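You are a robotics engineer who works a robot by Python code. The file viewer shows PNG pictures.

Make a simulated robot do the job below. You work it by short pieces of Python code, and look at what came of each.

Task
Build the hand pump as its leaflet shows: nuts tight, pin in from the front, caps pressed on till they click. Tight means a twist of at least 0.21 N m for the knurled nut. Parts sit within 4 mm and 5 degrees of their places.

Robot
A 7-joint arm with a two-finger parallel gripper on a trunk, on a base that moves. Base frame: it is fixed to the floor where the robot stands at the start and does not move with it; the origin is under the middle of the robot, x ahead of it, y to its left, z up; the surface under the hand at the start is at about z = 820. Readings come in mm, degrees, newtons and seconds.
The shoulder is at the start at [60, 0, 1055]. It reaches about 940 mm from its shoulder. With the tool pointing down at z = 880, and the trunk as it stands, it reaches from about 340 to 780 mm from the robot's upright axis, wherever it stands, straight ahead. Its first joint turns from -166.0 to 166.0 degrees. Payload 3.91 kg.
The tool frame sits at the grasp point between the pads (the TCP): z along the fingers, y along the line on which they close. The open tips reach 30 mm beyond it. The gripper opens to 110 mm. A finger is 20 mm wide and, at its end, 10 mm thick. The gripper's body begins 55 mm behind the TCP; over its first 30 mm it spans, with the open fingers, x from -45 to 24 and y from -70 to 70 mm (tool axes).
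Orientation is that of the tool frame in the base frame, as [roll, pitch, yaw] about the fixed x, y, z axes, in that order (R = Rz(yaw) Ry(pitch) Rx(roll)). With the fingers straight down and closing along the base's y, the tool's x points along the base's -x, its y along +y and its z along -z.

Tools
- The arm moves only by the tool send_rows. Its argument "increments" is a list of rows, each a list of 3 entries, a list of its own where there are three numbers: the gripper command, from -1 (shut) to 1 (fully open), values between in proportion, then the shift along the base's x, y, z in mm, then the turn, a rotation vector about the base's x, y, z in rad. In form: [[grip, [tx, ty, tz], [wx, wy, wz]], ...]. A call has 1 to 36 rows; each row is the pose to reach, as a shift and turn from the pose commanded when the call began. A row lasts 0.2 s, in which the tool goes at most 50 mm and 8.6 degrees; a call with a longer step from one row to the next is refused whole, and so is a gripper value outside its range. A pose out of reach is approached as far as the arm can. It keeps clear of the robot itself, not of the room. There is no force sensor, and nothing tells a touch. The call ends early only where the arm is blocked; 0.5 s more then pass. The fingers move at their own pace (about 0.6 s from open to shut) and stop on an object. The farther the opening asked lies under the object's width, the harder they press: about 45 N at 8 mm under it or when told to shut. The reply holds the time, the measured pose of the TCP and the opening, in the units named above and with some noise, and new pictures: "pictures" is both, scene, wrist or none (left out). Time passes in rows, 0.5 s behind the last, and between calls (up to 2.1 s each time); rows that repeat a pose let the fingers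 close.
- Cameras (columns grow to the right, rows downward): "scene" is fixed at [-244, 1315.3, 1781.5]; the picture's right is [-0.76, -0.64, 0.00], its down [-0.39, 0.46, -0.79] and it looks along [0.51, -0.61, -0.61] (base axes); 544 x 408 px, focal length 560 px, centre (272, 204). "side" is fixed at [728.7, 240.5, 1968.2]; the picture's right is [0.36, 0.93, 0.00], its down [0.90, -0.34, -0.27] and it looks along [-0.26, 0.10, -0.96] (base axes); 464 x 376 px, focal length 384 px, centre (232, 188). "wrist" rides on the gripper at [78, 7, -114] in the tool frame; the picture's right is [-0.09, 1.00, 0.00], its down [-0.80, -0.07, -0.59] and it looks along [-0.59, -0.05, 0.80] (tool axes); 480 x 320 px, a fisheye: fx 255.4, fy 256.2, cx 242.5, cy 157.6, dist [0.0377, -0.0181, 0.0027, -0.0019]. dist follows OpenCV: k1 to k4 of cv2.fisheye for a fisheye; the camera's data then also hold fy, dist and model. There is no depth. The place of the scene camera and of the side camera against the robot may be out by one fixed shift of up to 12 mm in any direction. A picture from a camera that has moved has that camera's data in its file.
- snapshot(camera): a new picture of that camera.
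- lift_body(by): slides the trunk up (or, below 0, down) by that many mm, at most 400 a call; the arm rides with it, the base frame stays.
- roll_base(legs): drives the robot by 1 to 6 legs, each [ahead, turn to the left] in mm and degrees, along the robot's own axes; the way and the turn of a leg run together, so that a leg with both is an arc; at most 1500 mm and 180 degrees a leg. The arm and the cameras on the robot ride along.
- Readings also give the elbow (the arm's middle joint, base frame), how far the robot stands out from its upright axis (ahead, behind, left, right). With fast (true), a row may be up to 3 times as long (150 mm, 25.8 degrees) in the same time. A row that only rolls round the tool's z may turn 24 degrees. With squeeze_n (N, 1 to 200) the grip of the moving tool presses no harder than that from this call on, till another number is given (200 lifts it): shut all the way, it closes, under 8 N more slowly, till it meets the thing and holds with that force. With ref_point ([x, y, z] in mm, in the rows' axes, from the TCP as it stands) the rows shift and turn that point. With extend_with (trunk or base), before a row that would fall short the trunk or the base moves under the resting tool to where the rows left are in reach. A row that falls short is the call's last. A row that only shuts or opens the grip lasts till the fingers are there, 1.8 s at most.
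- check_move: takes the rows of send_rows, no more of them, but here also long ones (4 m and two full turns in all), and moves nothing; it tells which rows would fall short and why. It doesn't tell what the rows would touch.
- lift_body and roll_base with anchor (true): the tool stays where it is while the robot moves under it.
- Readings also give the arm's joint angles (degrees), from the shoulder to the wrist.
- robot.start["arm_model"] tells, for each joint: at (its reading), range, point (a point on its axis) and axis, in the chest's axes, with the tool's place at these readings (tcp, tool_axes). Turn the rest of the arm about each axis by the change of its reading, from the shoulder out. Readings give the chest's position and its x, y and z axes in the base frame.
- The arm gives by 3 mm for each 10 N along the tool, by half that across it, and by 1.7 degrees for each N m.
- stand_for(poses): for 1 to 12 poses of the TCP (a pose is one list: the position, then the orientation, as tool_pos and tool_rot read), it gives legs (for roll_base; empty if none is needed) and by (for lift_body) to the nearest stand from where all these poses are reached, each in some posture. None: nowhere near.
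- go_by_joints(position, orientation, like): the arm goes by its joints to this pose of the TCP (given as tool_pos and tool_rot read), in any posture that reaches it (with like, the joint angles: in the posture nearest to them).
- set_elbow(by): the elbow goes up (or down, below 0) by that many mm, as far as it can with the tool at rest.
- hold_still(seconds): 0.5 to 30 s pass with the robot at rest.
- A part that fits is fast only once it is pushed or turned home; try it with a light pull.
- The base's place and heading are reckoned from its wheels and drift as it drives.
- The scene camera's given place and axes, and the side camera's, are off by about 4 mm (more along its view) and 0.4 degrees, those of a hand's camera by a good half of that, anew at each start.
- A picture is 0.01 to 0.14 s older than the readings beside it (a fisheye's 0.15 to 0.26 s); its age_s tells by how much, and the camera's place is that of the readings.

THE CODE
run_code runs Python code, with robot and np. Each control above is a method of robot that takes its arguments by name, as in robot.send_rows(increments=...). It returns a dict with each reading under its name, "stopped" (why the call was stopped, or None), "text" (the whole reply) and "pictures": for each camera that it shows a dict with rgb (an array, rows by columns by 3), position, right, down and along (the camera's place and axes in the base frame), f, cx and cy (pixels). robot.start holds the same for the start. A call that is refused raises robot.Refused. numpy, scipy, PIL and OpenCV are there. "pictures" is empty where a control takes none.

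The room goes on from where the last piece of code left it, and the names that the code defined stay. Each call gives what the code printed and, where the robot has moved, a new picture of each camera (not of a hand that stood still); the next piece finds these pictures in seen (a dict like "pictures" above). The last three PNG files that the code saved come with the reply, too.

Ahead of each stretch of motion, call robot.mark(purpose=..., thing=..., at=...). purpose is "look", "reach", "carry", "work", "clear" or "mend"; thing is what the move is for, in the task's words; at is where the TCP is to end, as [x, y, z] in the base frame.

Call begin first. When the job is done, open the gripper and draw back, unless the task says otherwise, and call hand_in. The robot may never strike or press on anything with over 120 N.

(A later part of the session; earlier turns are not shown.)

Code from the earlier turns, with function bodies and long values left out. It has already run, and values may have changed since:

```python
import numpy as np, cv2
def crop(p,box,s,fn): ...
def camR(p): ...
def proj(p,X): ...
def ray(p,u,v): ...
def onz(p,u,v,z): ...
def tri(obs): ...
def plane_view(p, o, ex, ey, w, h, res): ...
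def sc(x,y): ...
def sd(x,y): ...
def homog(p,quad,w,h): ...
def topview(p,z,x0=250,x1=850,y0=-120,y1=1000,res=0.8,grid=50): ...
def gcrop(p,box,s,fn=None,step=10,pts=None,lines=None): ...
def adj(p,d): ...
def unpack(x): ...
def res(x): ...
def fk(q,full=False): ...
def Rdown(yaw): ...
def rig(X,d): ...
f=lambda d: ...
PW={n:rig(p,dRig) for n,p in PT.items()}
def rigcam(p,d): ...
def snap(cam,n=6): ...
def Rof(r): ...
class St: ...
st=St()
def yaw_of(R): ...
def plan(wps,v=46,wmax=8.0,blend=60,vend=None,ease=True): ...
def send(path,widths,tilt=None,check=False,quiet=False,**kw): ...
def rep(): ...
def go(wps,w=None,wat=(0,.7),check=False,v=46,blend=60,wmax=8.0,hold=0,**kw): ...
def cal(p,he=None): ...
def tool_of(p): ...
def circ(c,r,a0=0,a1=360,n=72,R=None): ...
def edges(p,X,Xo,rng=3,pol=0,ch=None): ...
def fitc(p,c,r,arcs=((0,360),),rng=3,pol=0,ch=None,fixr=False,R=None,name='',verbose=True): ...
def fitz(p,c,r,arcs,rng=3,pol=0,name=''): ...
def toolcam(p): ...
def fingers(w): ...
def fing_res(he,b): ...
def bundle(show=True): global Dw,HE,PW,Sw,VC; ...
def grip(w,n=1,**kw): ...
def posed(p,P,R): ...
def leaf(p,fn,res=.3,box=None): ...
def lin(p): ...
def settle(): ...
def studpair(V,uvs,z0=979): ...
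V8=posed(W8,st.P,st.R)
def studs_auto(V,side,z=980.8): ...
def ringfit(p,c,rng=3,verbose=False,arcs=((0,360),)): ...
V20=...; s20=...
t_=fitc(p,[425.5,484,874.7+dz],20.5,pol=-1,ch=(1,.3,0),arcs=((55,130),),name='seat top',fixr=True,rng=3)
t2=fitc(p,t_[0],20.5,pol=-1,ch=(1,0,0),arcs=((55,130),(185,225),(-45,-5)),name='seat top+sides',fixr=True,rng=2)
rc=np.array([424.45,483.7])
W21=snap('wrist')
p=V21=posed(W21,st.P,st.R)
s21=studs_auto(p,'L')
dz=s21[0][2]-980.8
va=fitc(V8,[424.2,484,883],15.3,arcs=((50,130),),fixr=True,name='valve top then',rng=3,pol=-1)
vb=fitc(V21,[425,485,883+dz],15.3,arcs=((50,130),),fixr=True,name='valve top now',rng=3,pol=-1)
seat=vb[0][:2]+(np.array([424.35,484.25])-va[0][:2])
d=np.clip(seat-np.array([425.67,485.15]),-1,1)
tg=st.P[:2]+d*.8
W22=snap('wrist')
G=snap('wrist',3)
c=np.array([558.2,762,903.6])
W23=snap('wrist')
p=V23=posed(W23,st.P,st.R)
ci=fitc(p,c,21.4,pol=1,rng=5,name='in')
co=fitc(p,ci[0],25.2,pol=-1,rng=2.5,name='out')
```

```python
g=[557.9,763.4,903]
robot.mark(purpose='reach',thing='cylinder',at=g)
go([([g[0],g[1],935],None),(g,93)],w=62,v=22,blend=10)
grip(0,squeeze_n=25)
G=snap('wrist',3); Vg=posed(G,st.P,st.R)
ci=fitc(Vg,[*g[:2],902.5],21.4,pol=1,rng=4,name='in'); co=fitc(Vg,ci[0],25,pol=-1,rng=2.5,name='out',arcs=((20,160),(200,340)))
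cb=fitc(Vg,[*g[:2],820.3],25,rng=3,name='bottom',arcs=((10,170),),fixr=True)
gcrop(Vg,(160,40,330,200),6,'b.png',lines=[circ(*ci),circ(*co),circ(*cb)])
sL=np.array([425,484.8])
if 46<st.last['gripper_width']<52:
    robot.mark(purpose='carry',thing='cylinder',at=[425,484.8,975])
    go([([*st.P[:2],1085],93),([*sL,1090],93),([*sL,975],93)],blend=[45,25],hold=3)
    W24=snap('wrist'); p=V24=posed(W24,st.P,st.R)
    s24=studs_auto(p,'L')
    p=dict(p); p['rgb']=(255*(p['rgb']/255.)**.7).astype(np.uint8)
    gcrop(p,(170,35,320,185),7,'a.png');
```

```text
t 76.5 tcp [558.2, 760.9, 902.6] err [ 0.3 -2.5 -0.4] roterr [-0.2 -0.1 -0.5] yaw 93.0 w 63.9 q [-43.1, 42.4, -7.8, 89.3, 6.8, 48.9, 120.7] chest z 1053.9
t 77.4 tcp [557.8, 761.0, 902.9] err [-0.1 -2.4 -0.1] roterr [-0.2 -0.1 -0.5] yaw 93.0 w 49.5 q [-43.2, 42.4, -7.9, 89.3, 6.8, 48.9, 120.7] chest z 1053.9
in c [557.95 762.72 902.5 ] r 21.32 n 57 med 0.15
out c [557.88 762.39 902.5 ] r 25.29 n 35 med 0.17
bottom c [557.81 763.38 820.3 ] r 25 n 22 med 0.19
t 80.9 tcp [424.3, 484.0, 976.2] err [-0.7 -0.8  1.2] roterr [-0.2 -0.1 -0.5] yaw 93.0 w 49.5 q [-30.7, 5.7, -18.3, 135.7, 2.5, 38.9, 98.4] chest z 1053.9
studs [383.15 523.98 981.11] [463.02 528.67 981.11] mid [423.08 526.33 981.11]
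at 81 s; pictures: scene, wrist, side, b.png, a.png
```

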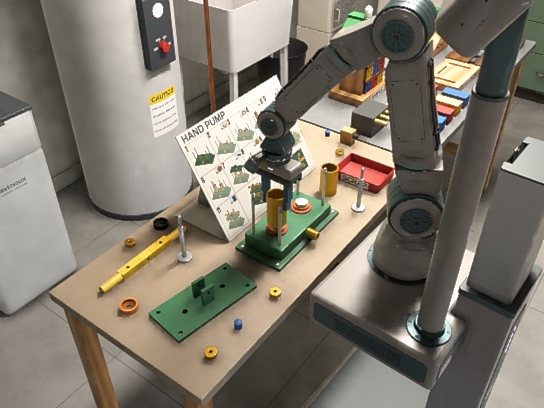

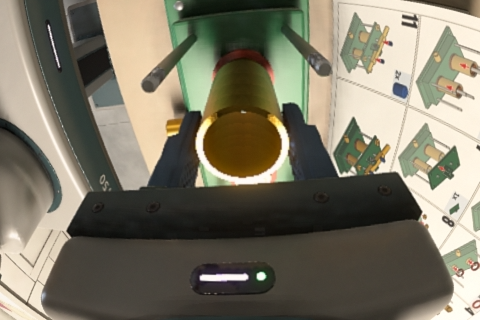

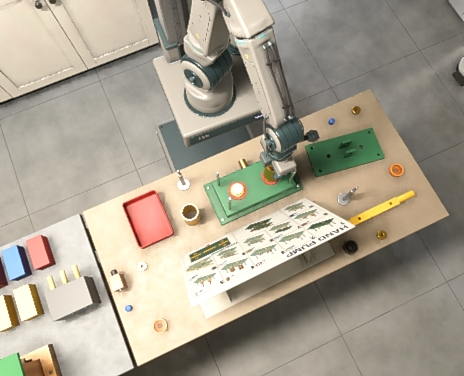

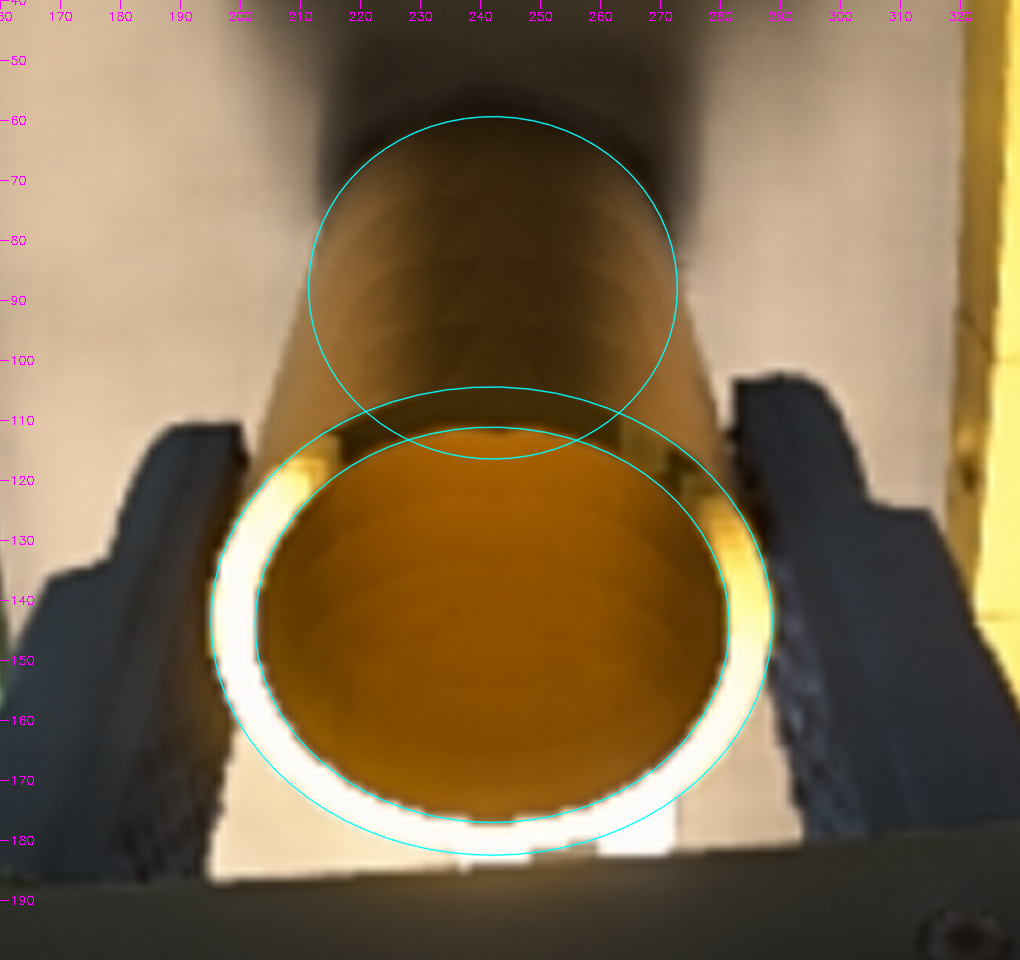

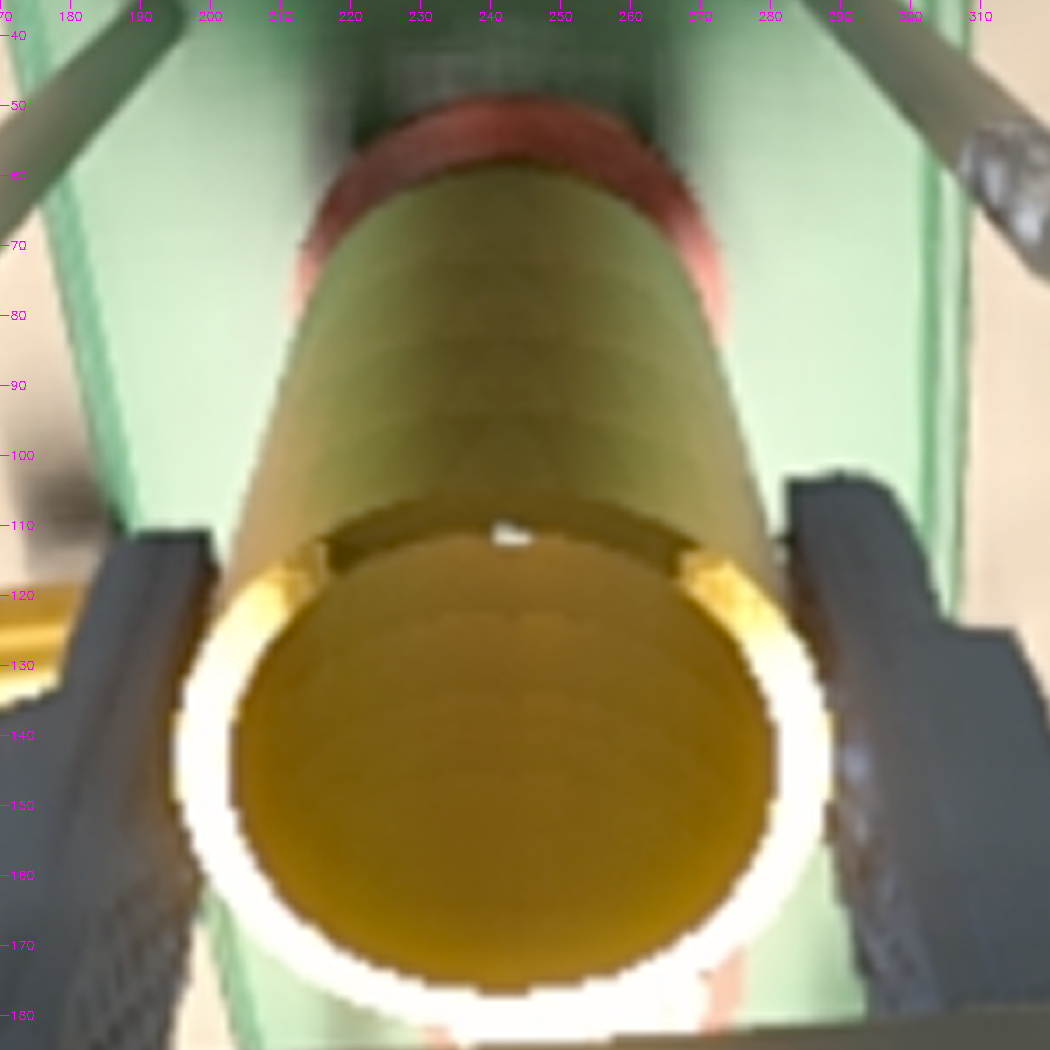

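```python
def cylcheck(V,dz,a0,show='a.png',cen=None):
    p=dict(V); p['gam']=.7; cen=st.P[:2] if cen is None else cen
    rg=fitc(p,[*cen,870.2+dz],28,pol=-1,ch=(1,-1,0),arcs=((a0-85,a0+85),),fixr=True,name='ring',rng=3)
    cb=fitc(p,[*st.P[:2],st.P[2]-82.7],25,pol=1,ch=(.6,-1,.5),arcs=((a0-65,a0+65),),fixr=True,name='cyl foot',rng=2.5)
    q=dict(V); q['rgb']=(255*(V['rgb']/255.)**.7).astype(np.uint8)
    gcrop(q,(195,40,290,110),12,show,lines=[circ(*rg,a0-90,a0+90),circ(*cb,a0-90,a0+90)])
    return rg[0][:2]-cb[0][:2]
d=cylcheck(V24,s24[0][2]-980.8,93,'b.png'); print(d)
d=np.clip(d,-2,2); tg=st.P[:2]+d*.9
go([([*tg,970],93),([*tg,960.5],93)],v=8,blend=2,hold=3)
W25=snap('wrist'); V25=posed(W25,st.P,st.R); s25=studs_auto(V25,'L')
d=cylcheck(V25,s25[0][2]-980.8,93); print(d)
```

```text
ring c [425.02 485.38 870.51] r 28 n 34 med 0.28
cyl foot c [425.39 485.84 892.3 ] r 25 n 18 med 0.6
[-0.37 -0.46]
t 82.0 tcp [424.5, 483.5, 960.5] err [-0.2 -0.9  0. ] roterr [-0.2 -0.1 -0.5] yaw 93.0 w 49.5 q [-30.2, 7.8, -18.1, 136.7, 3.7, 36.1, 97.1] chest z 1053.9
studs [382.31 524.97 981.51] [462.16 529.84 981.51] mid [422.23 527.41 981.51]
ring c [424.4  484.97 870.91] r 28 n 22 med 0.19
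cyl foot c [424.74 484.47 877.8 ] r 25 n 8 med 0.24
[-0.33  0.49]
at 82 s; pictures: scene, wrist, side, b.png, a.png
```

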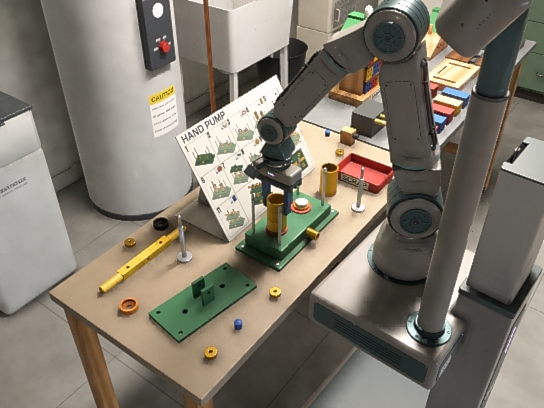

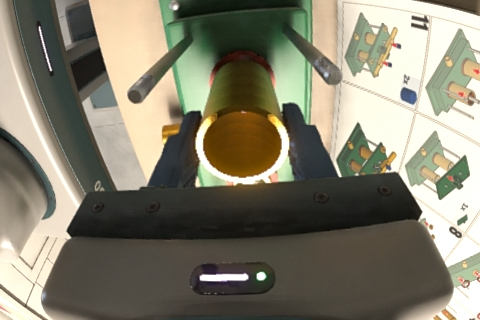

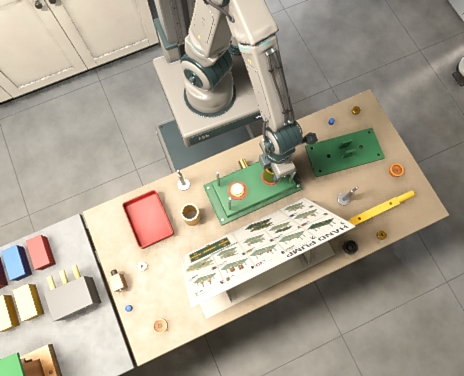

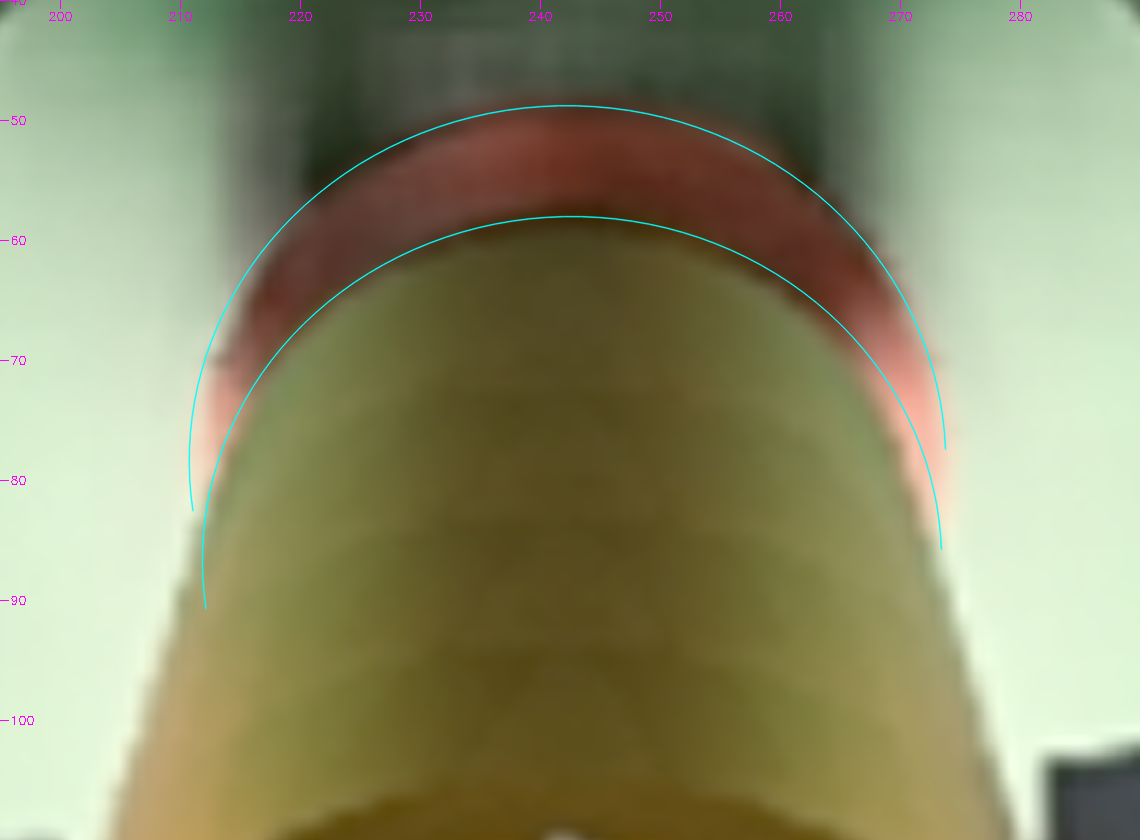

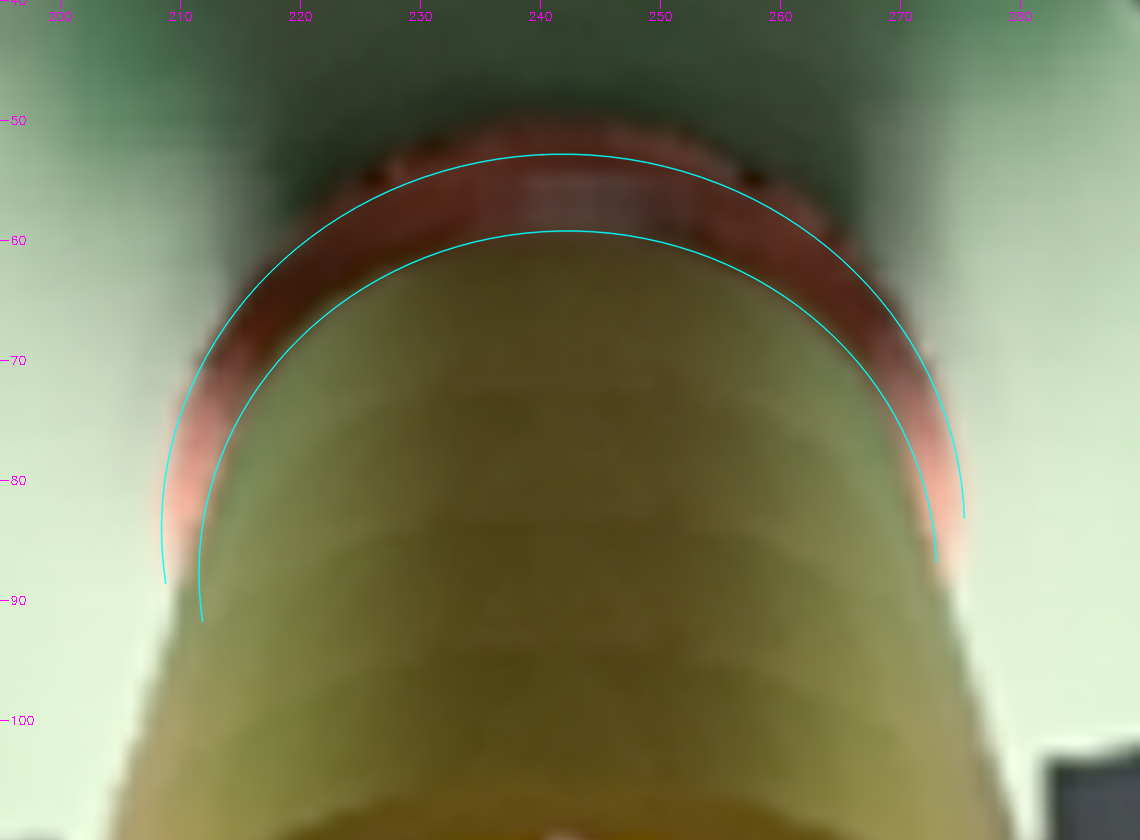

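```python
tg=st.P[:2]+[-0.2,0.7]
robot.mark(purpose='carry',thing='cylinder',at=[float(tg[0]),float(tg[1]),952])
go([([*tg,958.5],93),([*tg,952],93)],v=3.5,blend=1,hold=2)
W26=snap('wrist'); V26=posed(W26,st.P,st.R); s26=studs_auto(V26,'L')
d=cylcheck(V26,s26[0][2]-980.8,93); print(d)
ci=fitc(V26,[*st.P[:2],st.P[2]-.5],21.4,pol=1,rng=4,name='in'); ci=fitc(V25,[*st.P[:2],960.5-.5],21.4,pol=1,rng=4,name='in before')
```

```text
t 83.3 tcp [425.1, 484.7, 952.8] err [ 0.6 -0.4  0.8] roterr [-0.2 -0.1 -0.5] yaw 93.0 w 49.5 q [-30.0, 8.8, -17.9, 136.9, 4.3, 34.8, 96.6] chest z 1053.9
studs [382.07 524.24 979.68] [461.93 529.08 979.68] mid [422.   526.66 979.68]
ring c [424.39 484.66 869.08] r 28 n 21 med 0.2
cyl foot c [424.51 485.   869.3 ] r 25 n 7 med 0.15
[-0.12 -0.34]
in c [424.46 484.4  951.5 ] r 21.29 n 64 med 0.15
in before c [424.64 483.69 960.  ] r 21.28 n 60 med 0.14
at 83 s; pictures: scene, wrist, side, a.png
```

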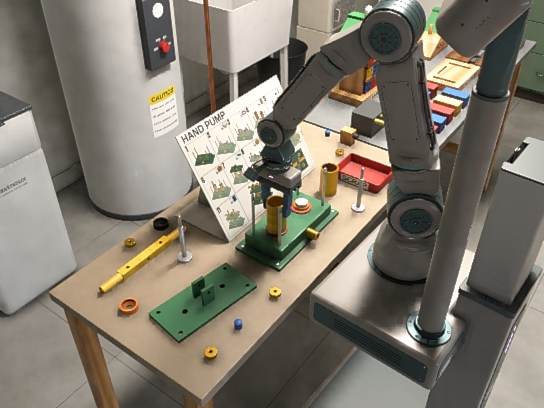

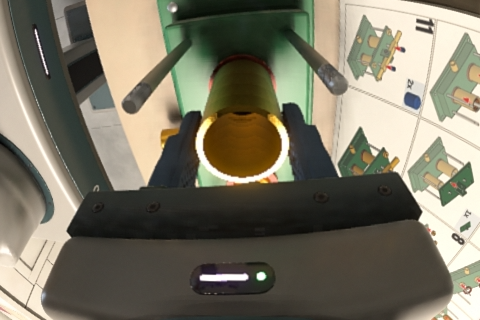

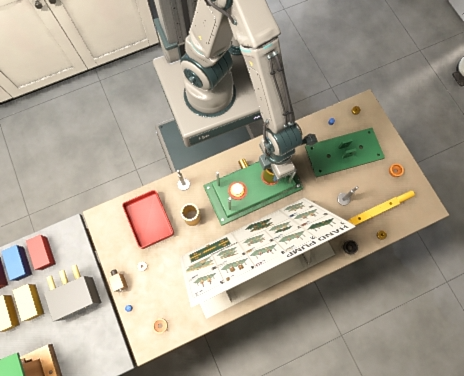

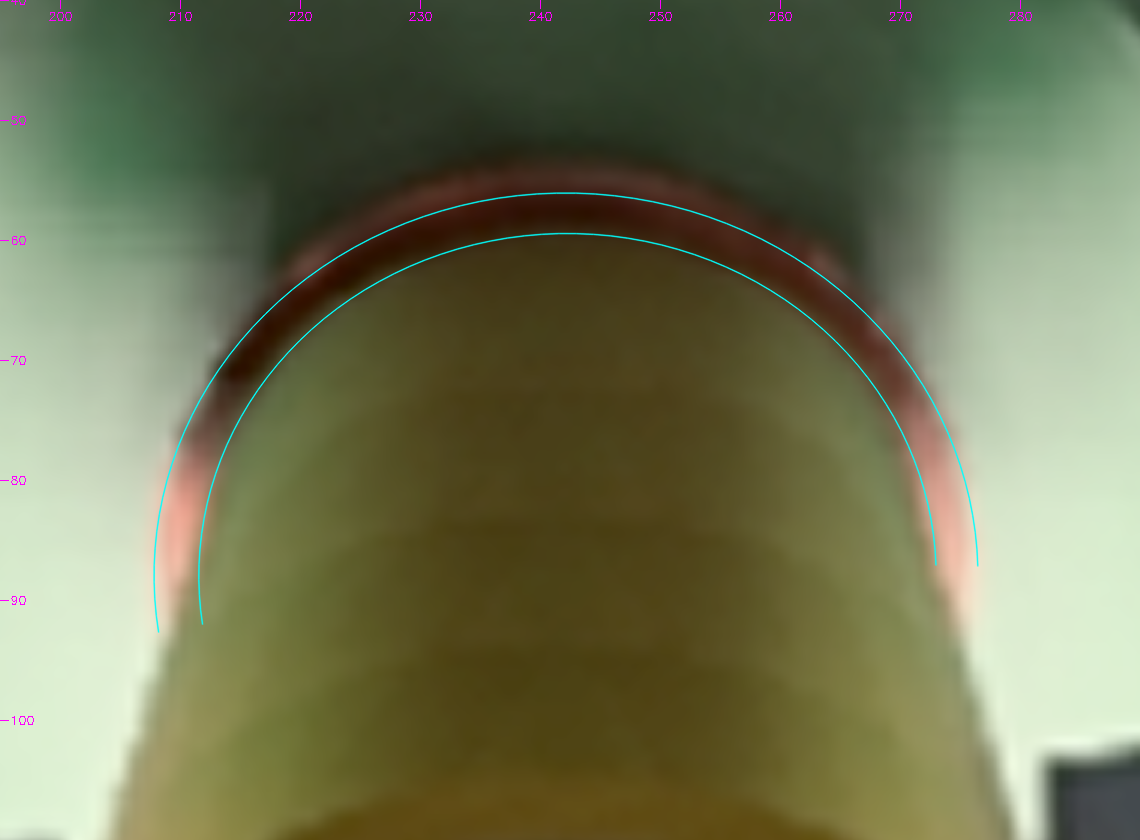

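```python
robot.mark(purpose='clear',thing='cylinder',at=[float(a) for a in st.P])
grip(64)
G=snap('wrist',3); Vg=posed(G,st.P,st.R); crop(G,(170,35,320,185),5,'b.png')
ci=fitc(Vg,[*st.P[:2],952.6],21.4,pol=1,rng=4,name='in'); studs_auto(Vg,'L')
c=np.array([447.7,221,902.5])
robot.mark(purpose='reach',thing='second cylinder',at=[447.7,221,950])
go([([*st.P[:2],1040],93),([c[0],c[1],1040],183),([c[0],c[1],950],183)],w=70,blend=[25,40],hold=2,wat=(.35,1))
W27=snap('wrist'); p=V27=posed(W27,st.P,st.R)
ci=fitc(p,c,21.4,pol=1,rng=5,name='in'); co=fitc(p,ci[0],25.2,pol=-1,rng=2.5,name='out')
gcrop(p,(0,0,480,200),3,'a.png',pts=list(PW.values()),step=20,lines=[circ(*ci),circ(*co)]);
```

```text
t 83.9 tcp [423.0, 484.8, 952.3] err [-1.5 -0.3  0.3] roterr [-0.2 -0.1 -0.5] yaw 93.0 w 64.5 q [-30.0, 9.1, -17.8, 137.0, 4.5, 34.4, 96.5] chest z 1053.9
in c [424.49 484.01 952.6 ] r 21.37 n 63 med 0.14
studs [382.19 524.14 981.45] [462.04 529.02 981.45] mid [422.11 526.58 981.45]
t 87.9 tcp [446.4, 217.7, 949.6] err [-1.3 -3.3 -0.4] roterr [0.1 0.  0. ] yaw 183.0 w 69.3 q [-0.3, 19.3, -34.8, 126.1, 17.5, 39.2, -49.0] chest z 1054.1
in c [450.75 222.72 902.5 ] r 21.41 n 73 med 0.09
out c [449.28 222.46 902.5 ] r 23.92 n 27 med 0.19
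at 88 s; pictures: scene, wrist, side, b.png, a.png
```

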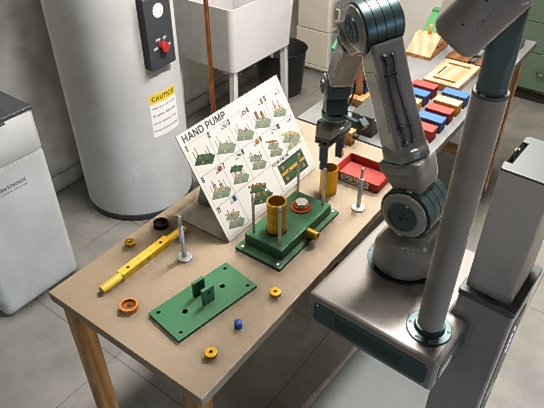

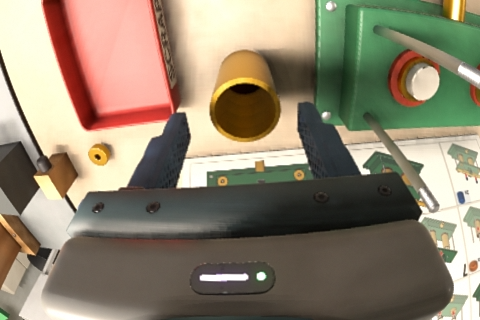

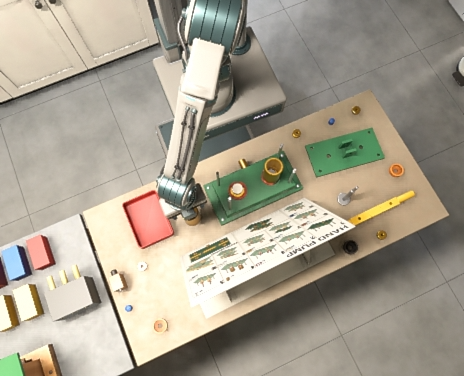

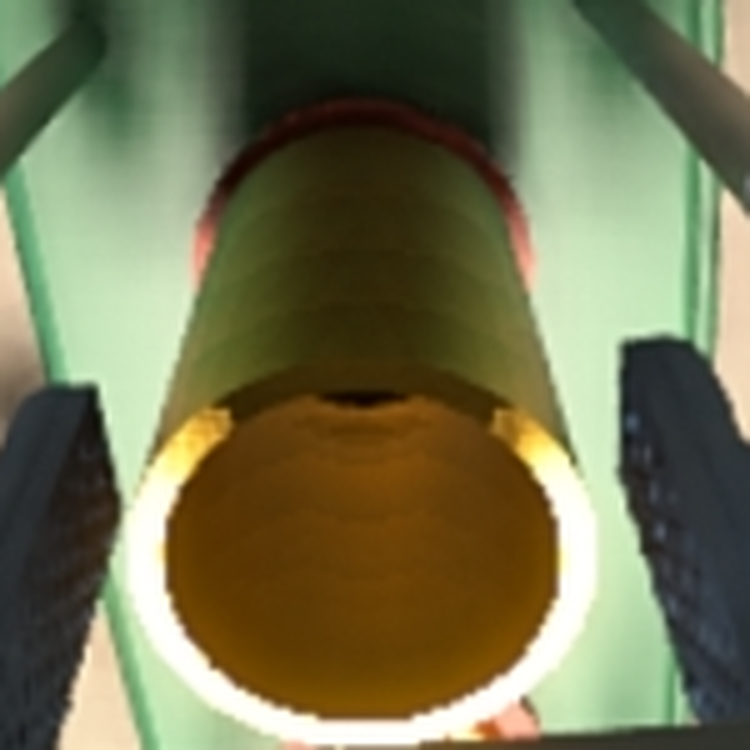

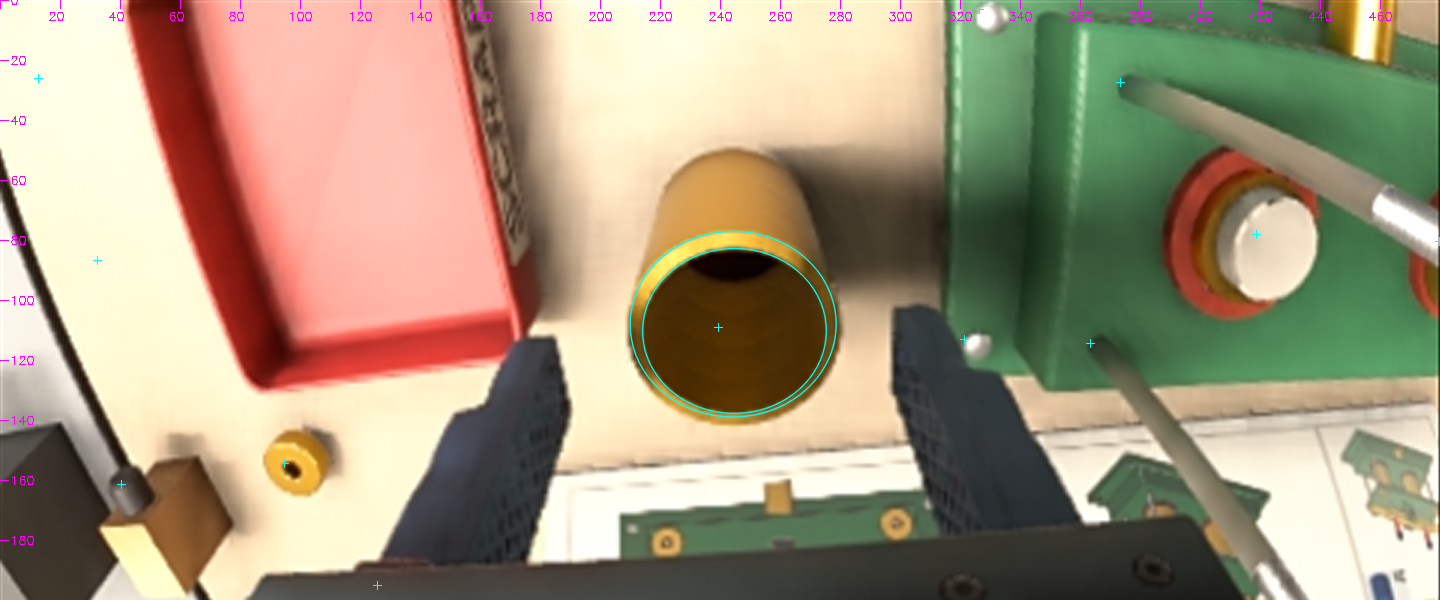

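```python
g=[450.5,222.7,903]
robot.mark(purpose='reach',thing='second cylinder',at=g)
go([([g[0],g[1],935],None),(g,183)],w=62,v=22,blend=10)
grip(0,squeeze_n=25)
G=snap('wrist',3); Vg=posed(G,st.P,st.R)
ci=fitc(Vg,[*g[:2],902.5],21.4,pol=1,rng=4,name='in')
cb=fitc(Vg,[*g[:2],820.3],25,rng=3,name='bottom',arcs=((110,255),),fixr=True)
gcrop(Vg,(160,40,330,200),5,'b.png',lines=[circ(*ci),circ(*cb)])
sR=np.array([431.3,376.6])
if 46<st.last['gripper_width']<52:
    robot.mark(purpose='carry',thing='second cylinder',at=[431.3,376.6,972])
    go([([*st.P[:2],1085],183),([*sR,1085],183),([*sR,972],183)],blend=[40,25],hold=3)
    W28=snap('wrist'); p=V28=posed(W28,st.P,st.R)
    gcrop(p,(0,0,480,200),3,'c.png',step=20,pts=[[392.3,330.8,980.8],[382.3,524.8,980.8]])
    print(cylcheck(V28,0,183))
```

```text
t 89.2 tcp [449.5, 219.7, 902.0] err [-1. -3. -1.] roterr [ 0.  -0.3 -0.2] yaw 183.0 w 62.6 q [4.0, 25.1, -29.7, 127.7, 23.7, 32.2, -54.0] chest z 1054.1
t 90.2 tcp [449.4, 219.9, 901.8] err [-1.1 -2.8 -1.2] roterr [ 0.  -0.3 -0.2] yaw 183.0 w 48.5 q [4.0, 25.1, -29.6, 127.8, 23.7, 32.1, -54.0] chest z 1054.1
in c [450.22 222.65 902.5 ] r 21.53 n 58 med 0.14
bottom c [449.31 222.31 820.3 ] r 25 n 28 med 0.14
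t 93.1 tcp [430.0, 375.3, 972.5] err [-1.3 -1.3  0.5] roterr [ 0.  -0.3 -0.2] yaw 183.0 w 48.5 q [-16.8, 6.0, -24.2, 136.2, 4.3, 38.1, -13.1] chest z 1054.1
ring c [430.84 374.8  870.2 ] r 28 n 33 med 0.15
cyl foot c [430.03 376.9  889.3 ] r 25 n 26 med 0.17
[ 0.81 -2.1 ]
at 93 s; pictures: scene, wrist, side, b.png, c.png, a.png
```

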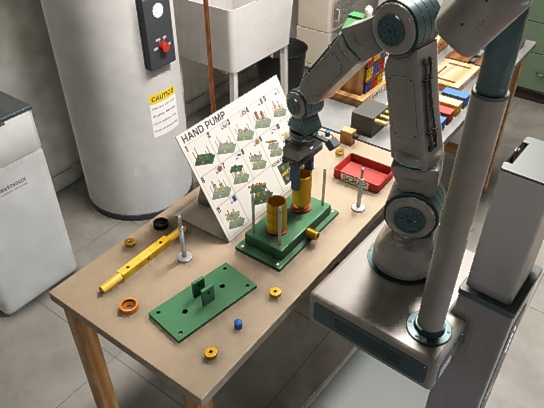

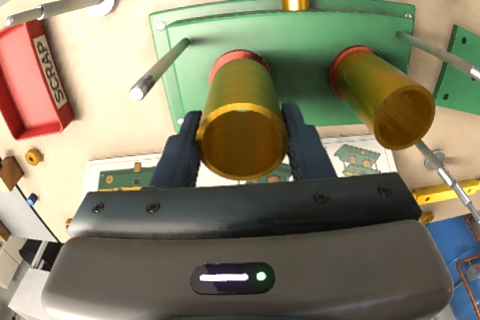

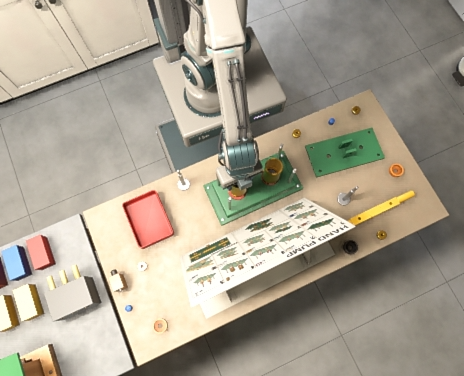

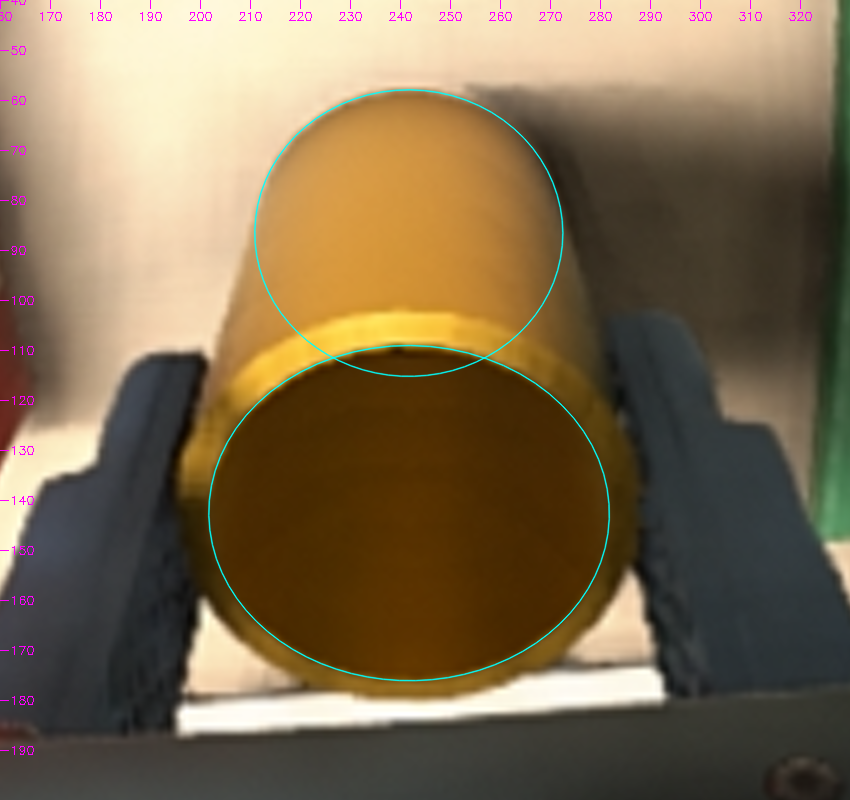

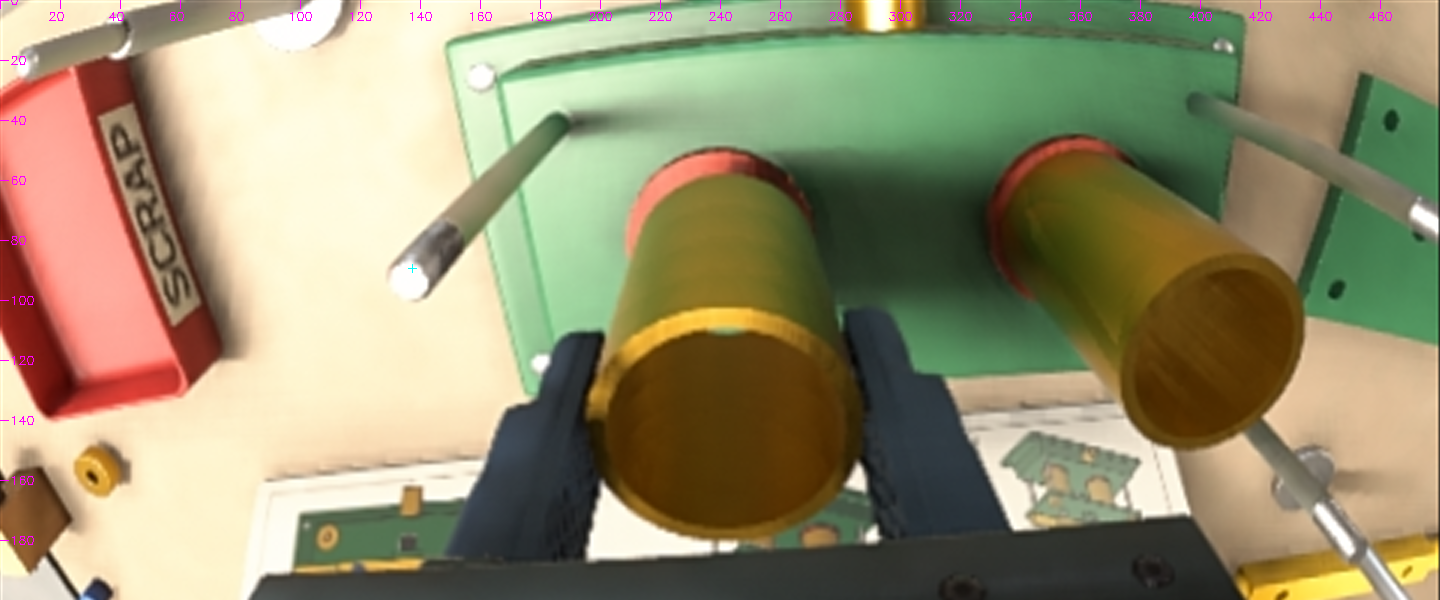

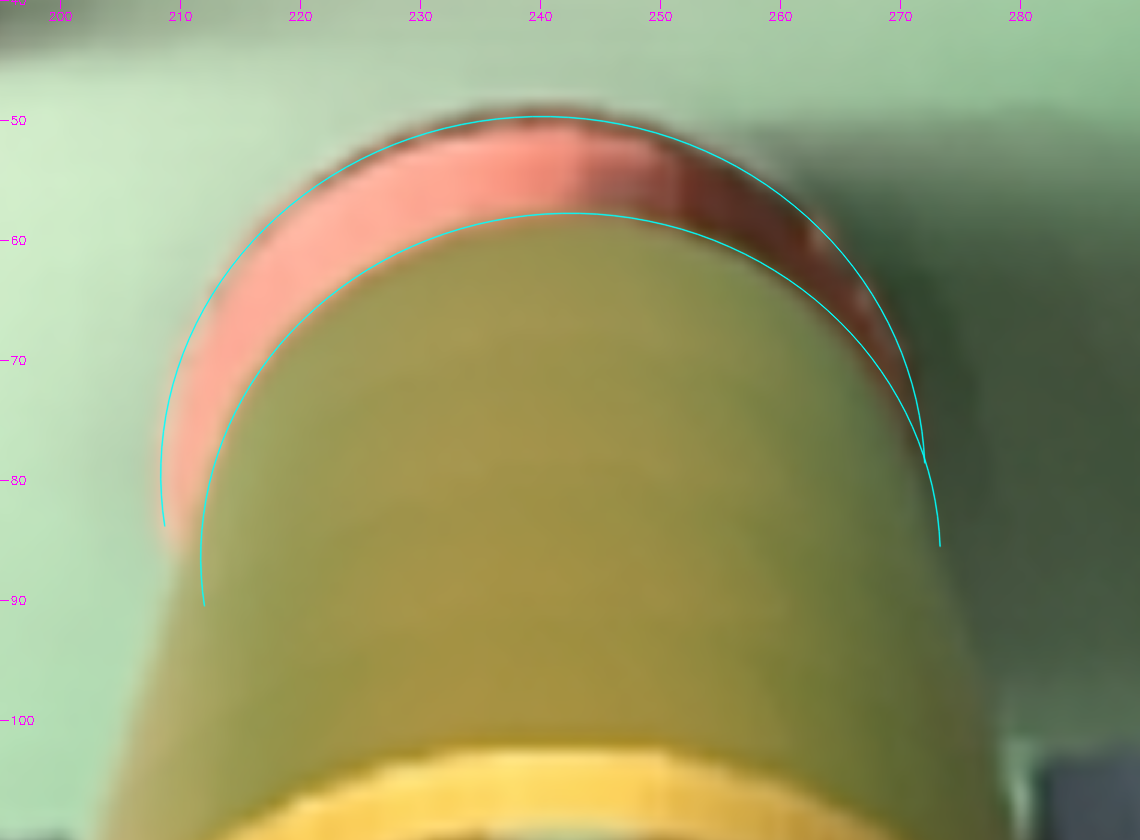

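```python
tg=st.P[:2]+[1.1,-1.6]
go([([*tg,968],183),([*tg,960.5],183)],v=7,blend=2,hold=3)
W29=snap('wrist'); V29=posed(W29,st.P,st.R)
print(cylcheck(V29,0,183))
rg=fitc(V29,[*st.P[:2],870.2],28,pol=-1,ch=(1,0,0),arcs=((170,250),),fixr=True,name='ring top',rng=2.5)
fitc(V29,[393.5,330.5,980.8],3.05,rng=5,name='stFR',fixr=True);fitc(V28,[393.5,330.5,980.8],3.05,rng=5,name='stFR before',fixr=True);
```

```text
t 94.2 tcp [431.2, 372.8, 961.7] err [-1.2 -2.2  1.2] roterr [ 0.  -0.3 -0.2] yaw 183.0 w 48.5 q [-16.0, 7.9, -24.1, 136.7, 5.8, 36.0, -14.9] chest z 1054.1
ring c [430.63 375.33 870.2 ] r 28 n 35 med 0.15
cyl foot c [431.28 375.26 877.8 ] r 25 n 27 med 0.09
[-0.65  0.07]
ring top c [431.43 375.64 870.2 ] r 28 n 17 med 0.06
stFR c [393.93 330.48 980.8 ] r 3.05 n 73 med 0.2
stFR before c [394.15 329.73 980.8 ] r 3.05 n 73 med 0.21
at 94 s; pictures: scene, wrist, side, a.png
```

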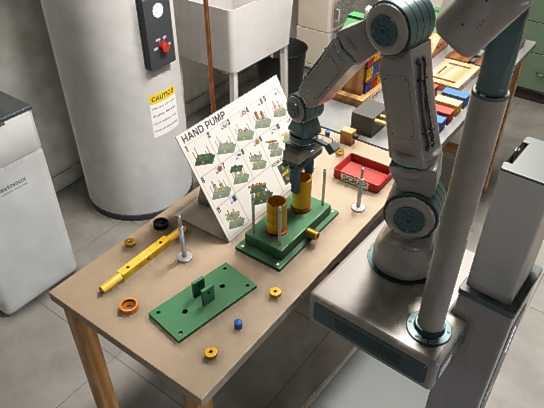

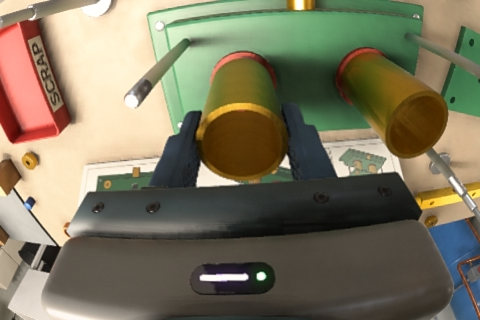

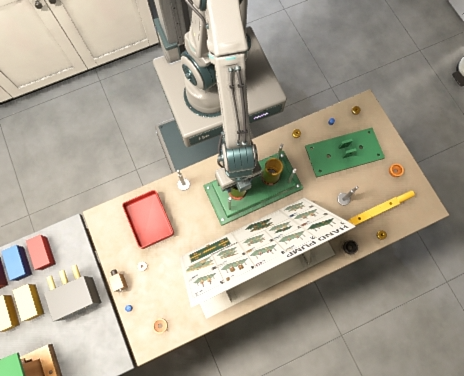

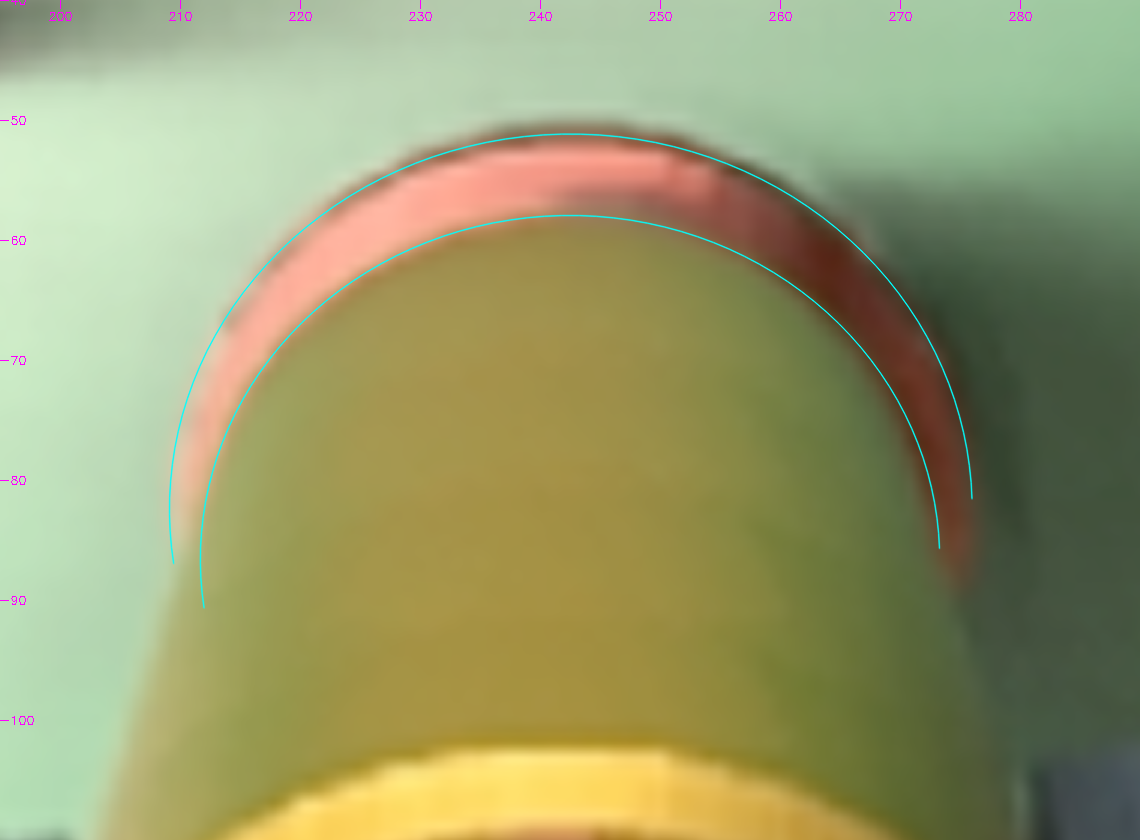

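```python
tg=st.P[:2]+[0.0,0.2]
robot.mark(purpose='carry',thing='second cylinder',at=[float(tg[0]),float(tg[1]),952])
go([([*tg,951.8],183)],v=3.5,hold=2)
W30=snap('wrist'); V30=posed(W30,st.P,st.R)
print(cylcheck(V30,0,183))
for V in (V28,V29,V30):
    fitc(V,[393.9,330.5,980.8],3.05,rng=5,name='stFR',fixr=True); fitc(V,[425,484.5,952.6],21.4,rng=4,name='   cyl L',pol=1)
```

```text
t 95.5 tcp [432.2, 373.5, 954.3] err [-0.2 -1.7  2.5] roterr [ 0.1 -0.3 -0.2] yaw 183.0 w 48.5 q [-19.2, 9.4, -27.8, 137.2, 8.2, 34.5, -17.4] chest z 1054.4
ring c [430.76 375.71 870.2 ] r 28 n 34 med 0.25
cyl foot c [431.59 375.32 869.1 ] r 25 n 27 med 0.08
[-0.83  0.39]
stFR c [394.15 329.73 980.8 ] r 3.05 n 73 med 0.21
   cyl L c [426.46 486.62 952.6 ] r 22.88 n 51 med 0.44
stFR c [393.93 330.48 980.8 ] r 3.05 n 73 med 0.2
   cyl L c [426.04 484.26 952.6 ] r 23.12 n 51 med 0.3
stFR c [393.92 331.35 980.8 ] r 3.05 n 73 med 0.22
   cyl L c [426.8  485.27 952.6 ] r 22.91 n 56 med 0.28
at 96 s; pictures: scene, wrist, side, a.png
```

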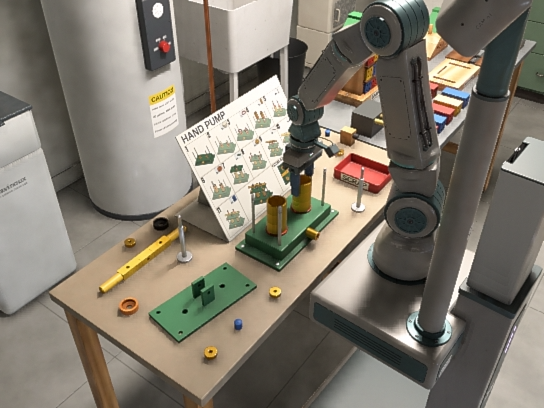

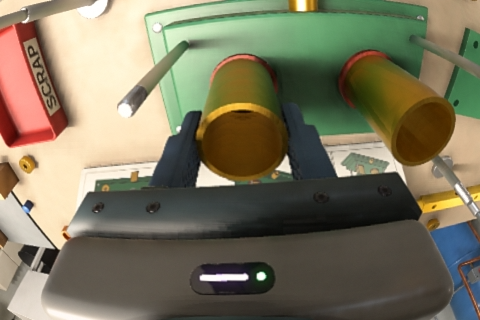

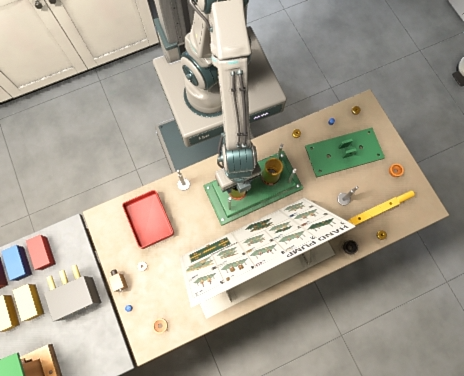

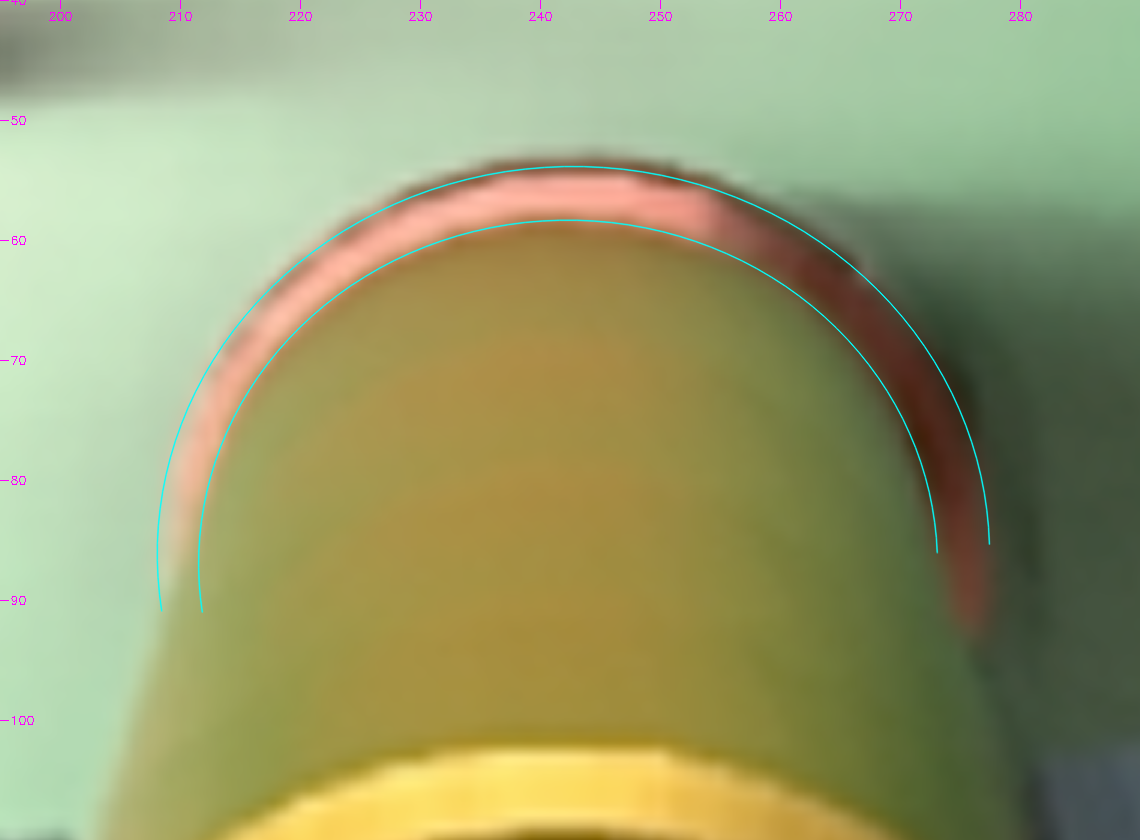

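```python
robot.mark(purpose='clear',thing='second cylinder',at=[float(a) for a in st.P])
grip(64)
G=snap('wrist',3); Vg=posed(G,st.P,st.R)
ci=fitc(Vg,[*st.P[:2],952.6],21.4,pol=1,rng=4,name='in'); fitc(Vg,[393.9,330.5,980.8],3.05,rng=5,name='stFR',fixr=True)
c=np.array([340.5,232,953.5])
robot.mark(purpose='reach',thing='piston',at=[340.5,232,995])
go([([*st.P[:2],1040],183),([c[0],c[1],1040],183),([c[0],c[1],995],183)],w=34,blend=[25,30],hold=2,wat=(.35,1))
W31=snap('wrist'); p=V31=posed(W31,st.P,st.R)
gcrop(p,(0,0,480,200),3,'a.png',pts=list(PW.values()),step=20); gcrop(p,(200,30,290,140),10,'b.png');
```

```text
t 96.1 tcp [431.3, 372.9, 953.1] err [-1.1 -2.3  1.3] roterr [ 0.1 -0.3 -0.2] yaw 183.0 w 63.4 q [-19.1, 9.6, -27.7, 137.2, 8.3, 34.3, -17.4] chest z 1054.4
in c [431.81 375.25 952.6 ] r 21.39 n 63 med 0.08
stFR c [394.21 330.88 980.8 ] r 3.05 n 73 med 0.11
t 98.5 tcp [340.9, 230.0, 995.7] err [ 0.4 -2.   0.7] roterr [ 0.   0.  -0.1] yaw 183.0 w 34.5 q [-8.4, -1.9, -46.0, 139.7, -2.0, 41.7, -38.5] chest z 1054.4
at 98 s; pictures: scene, wrist, side, a.png, b.png
```

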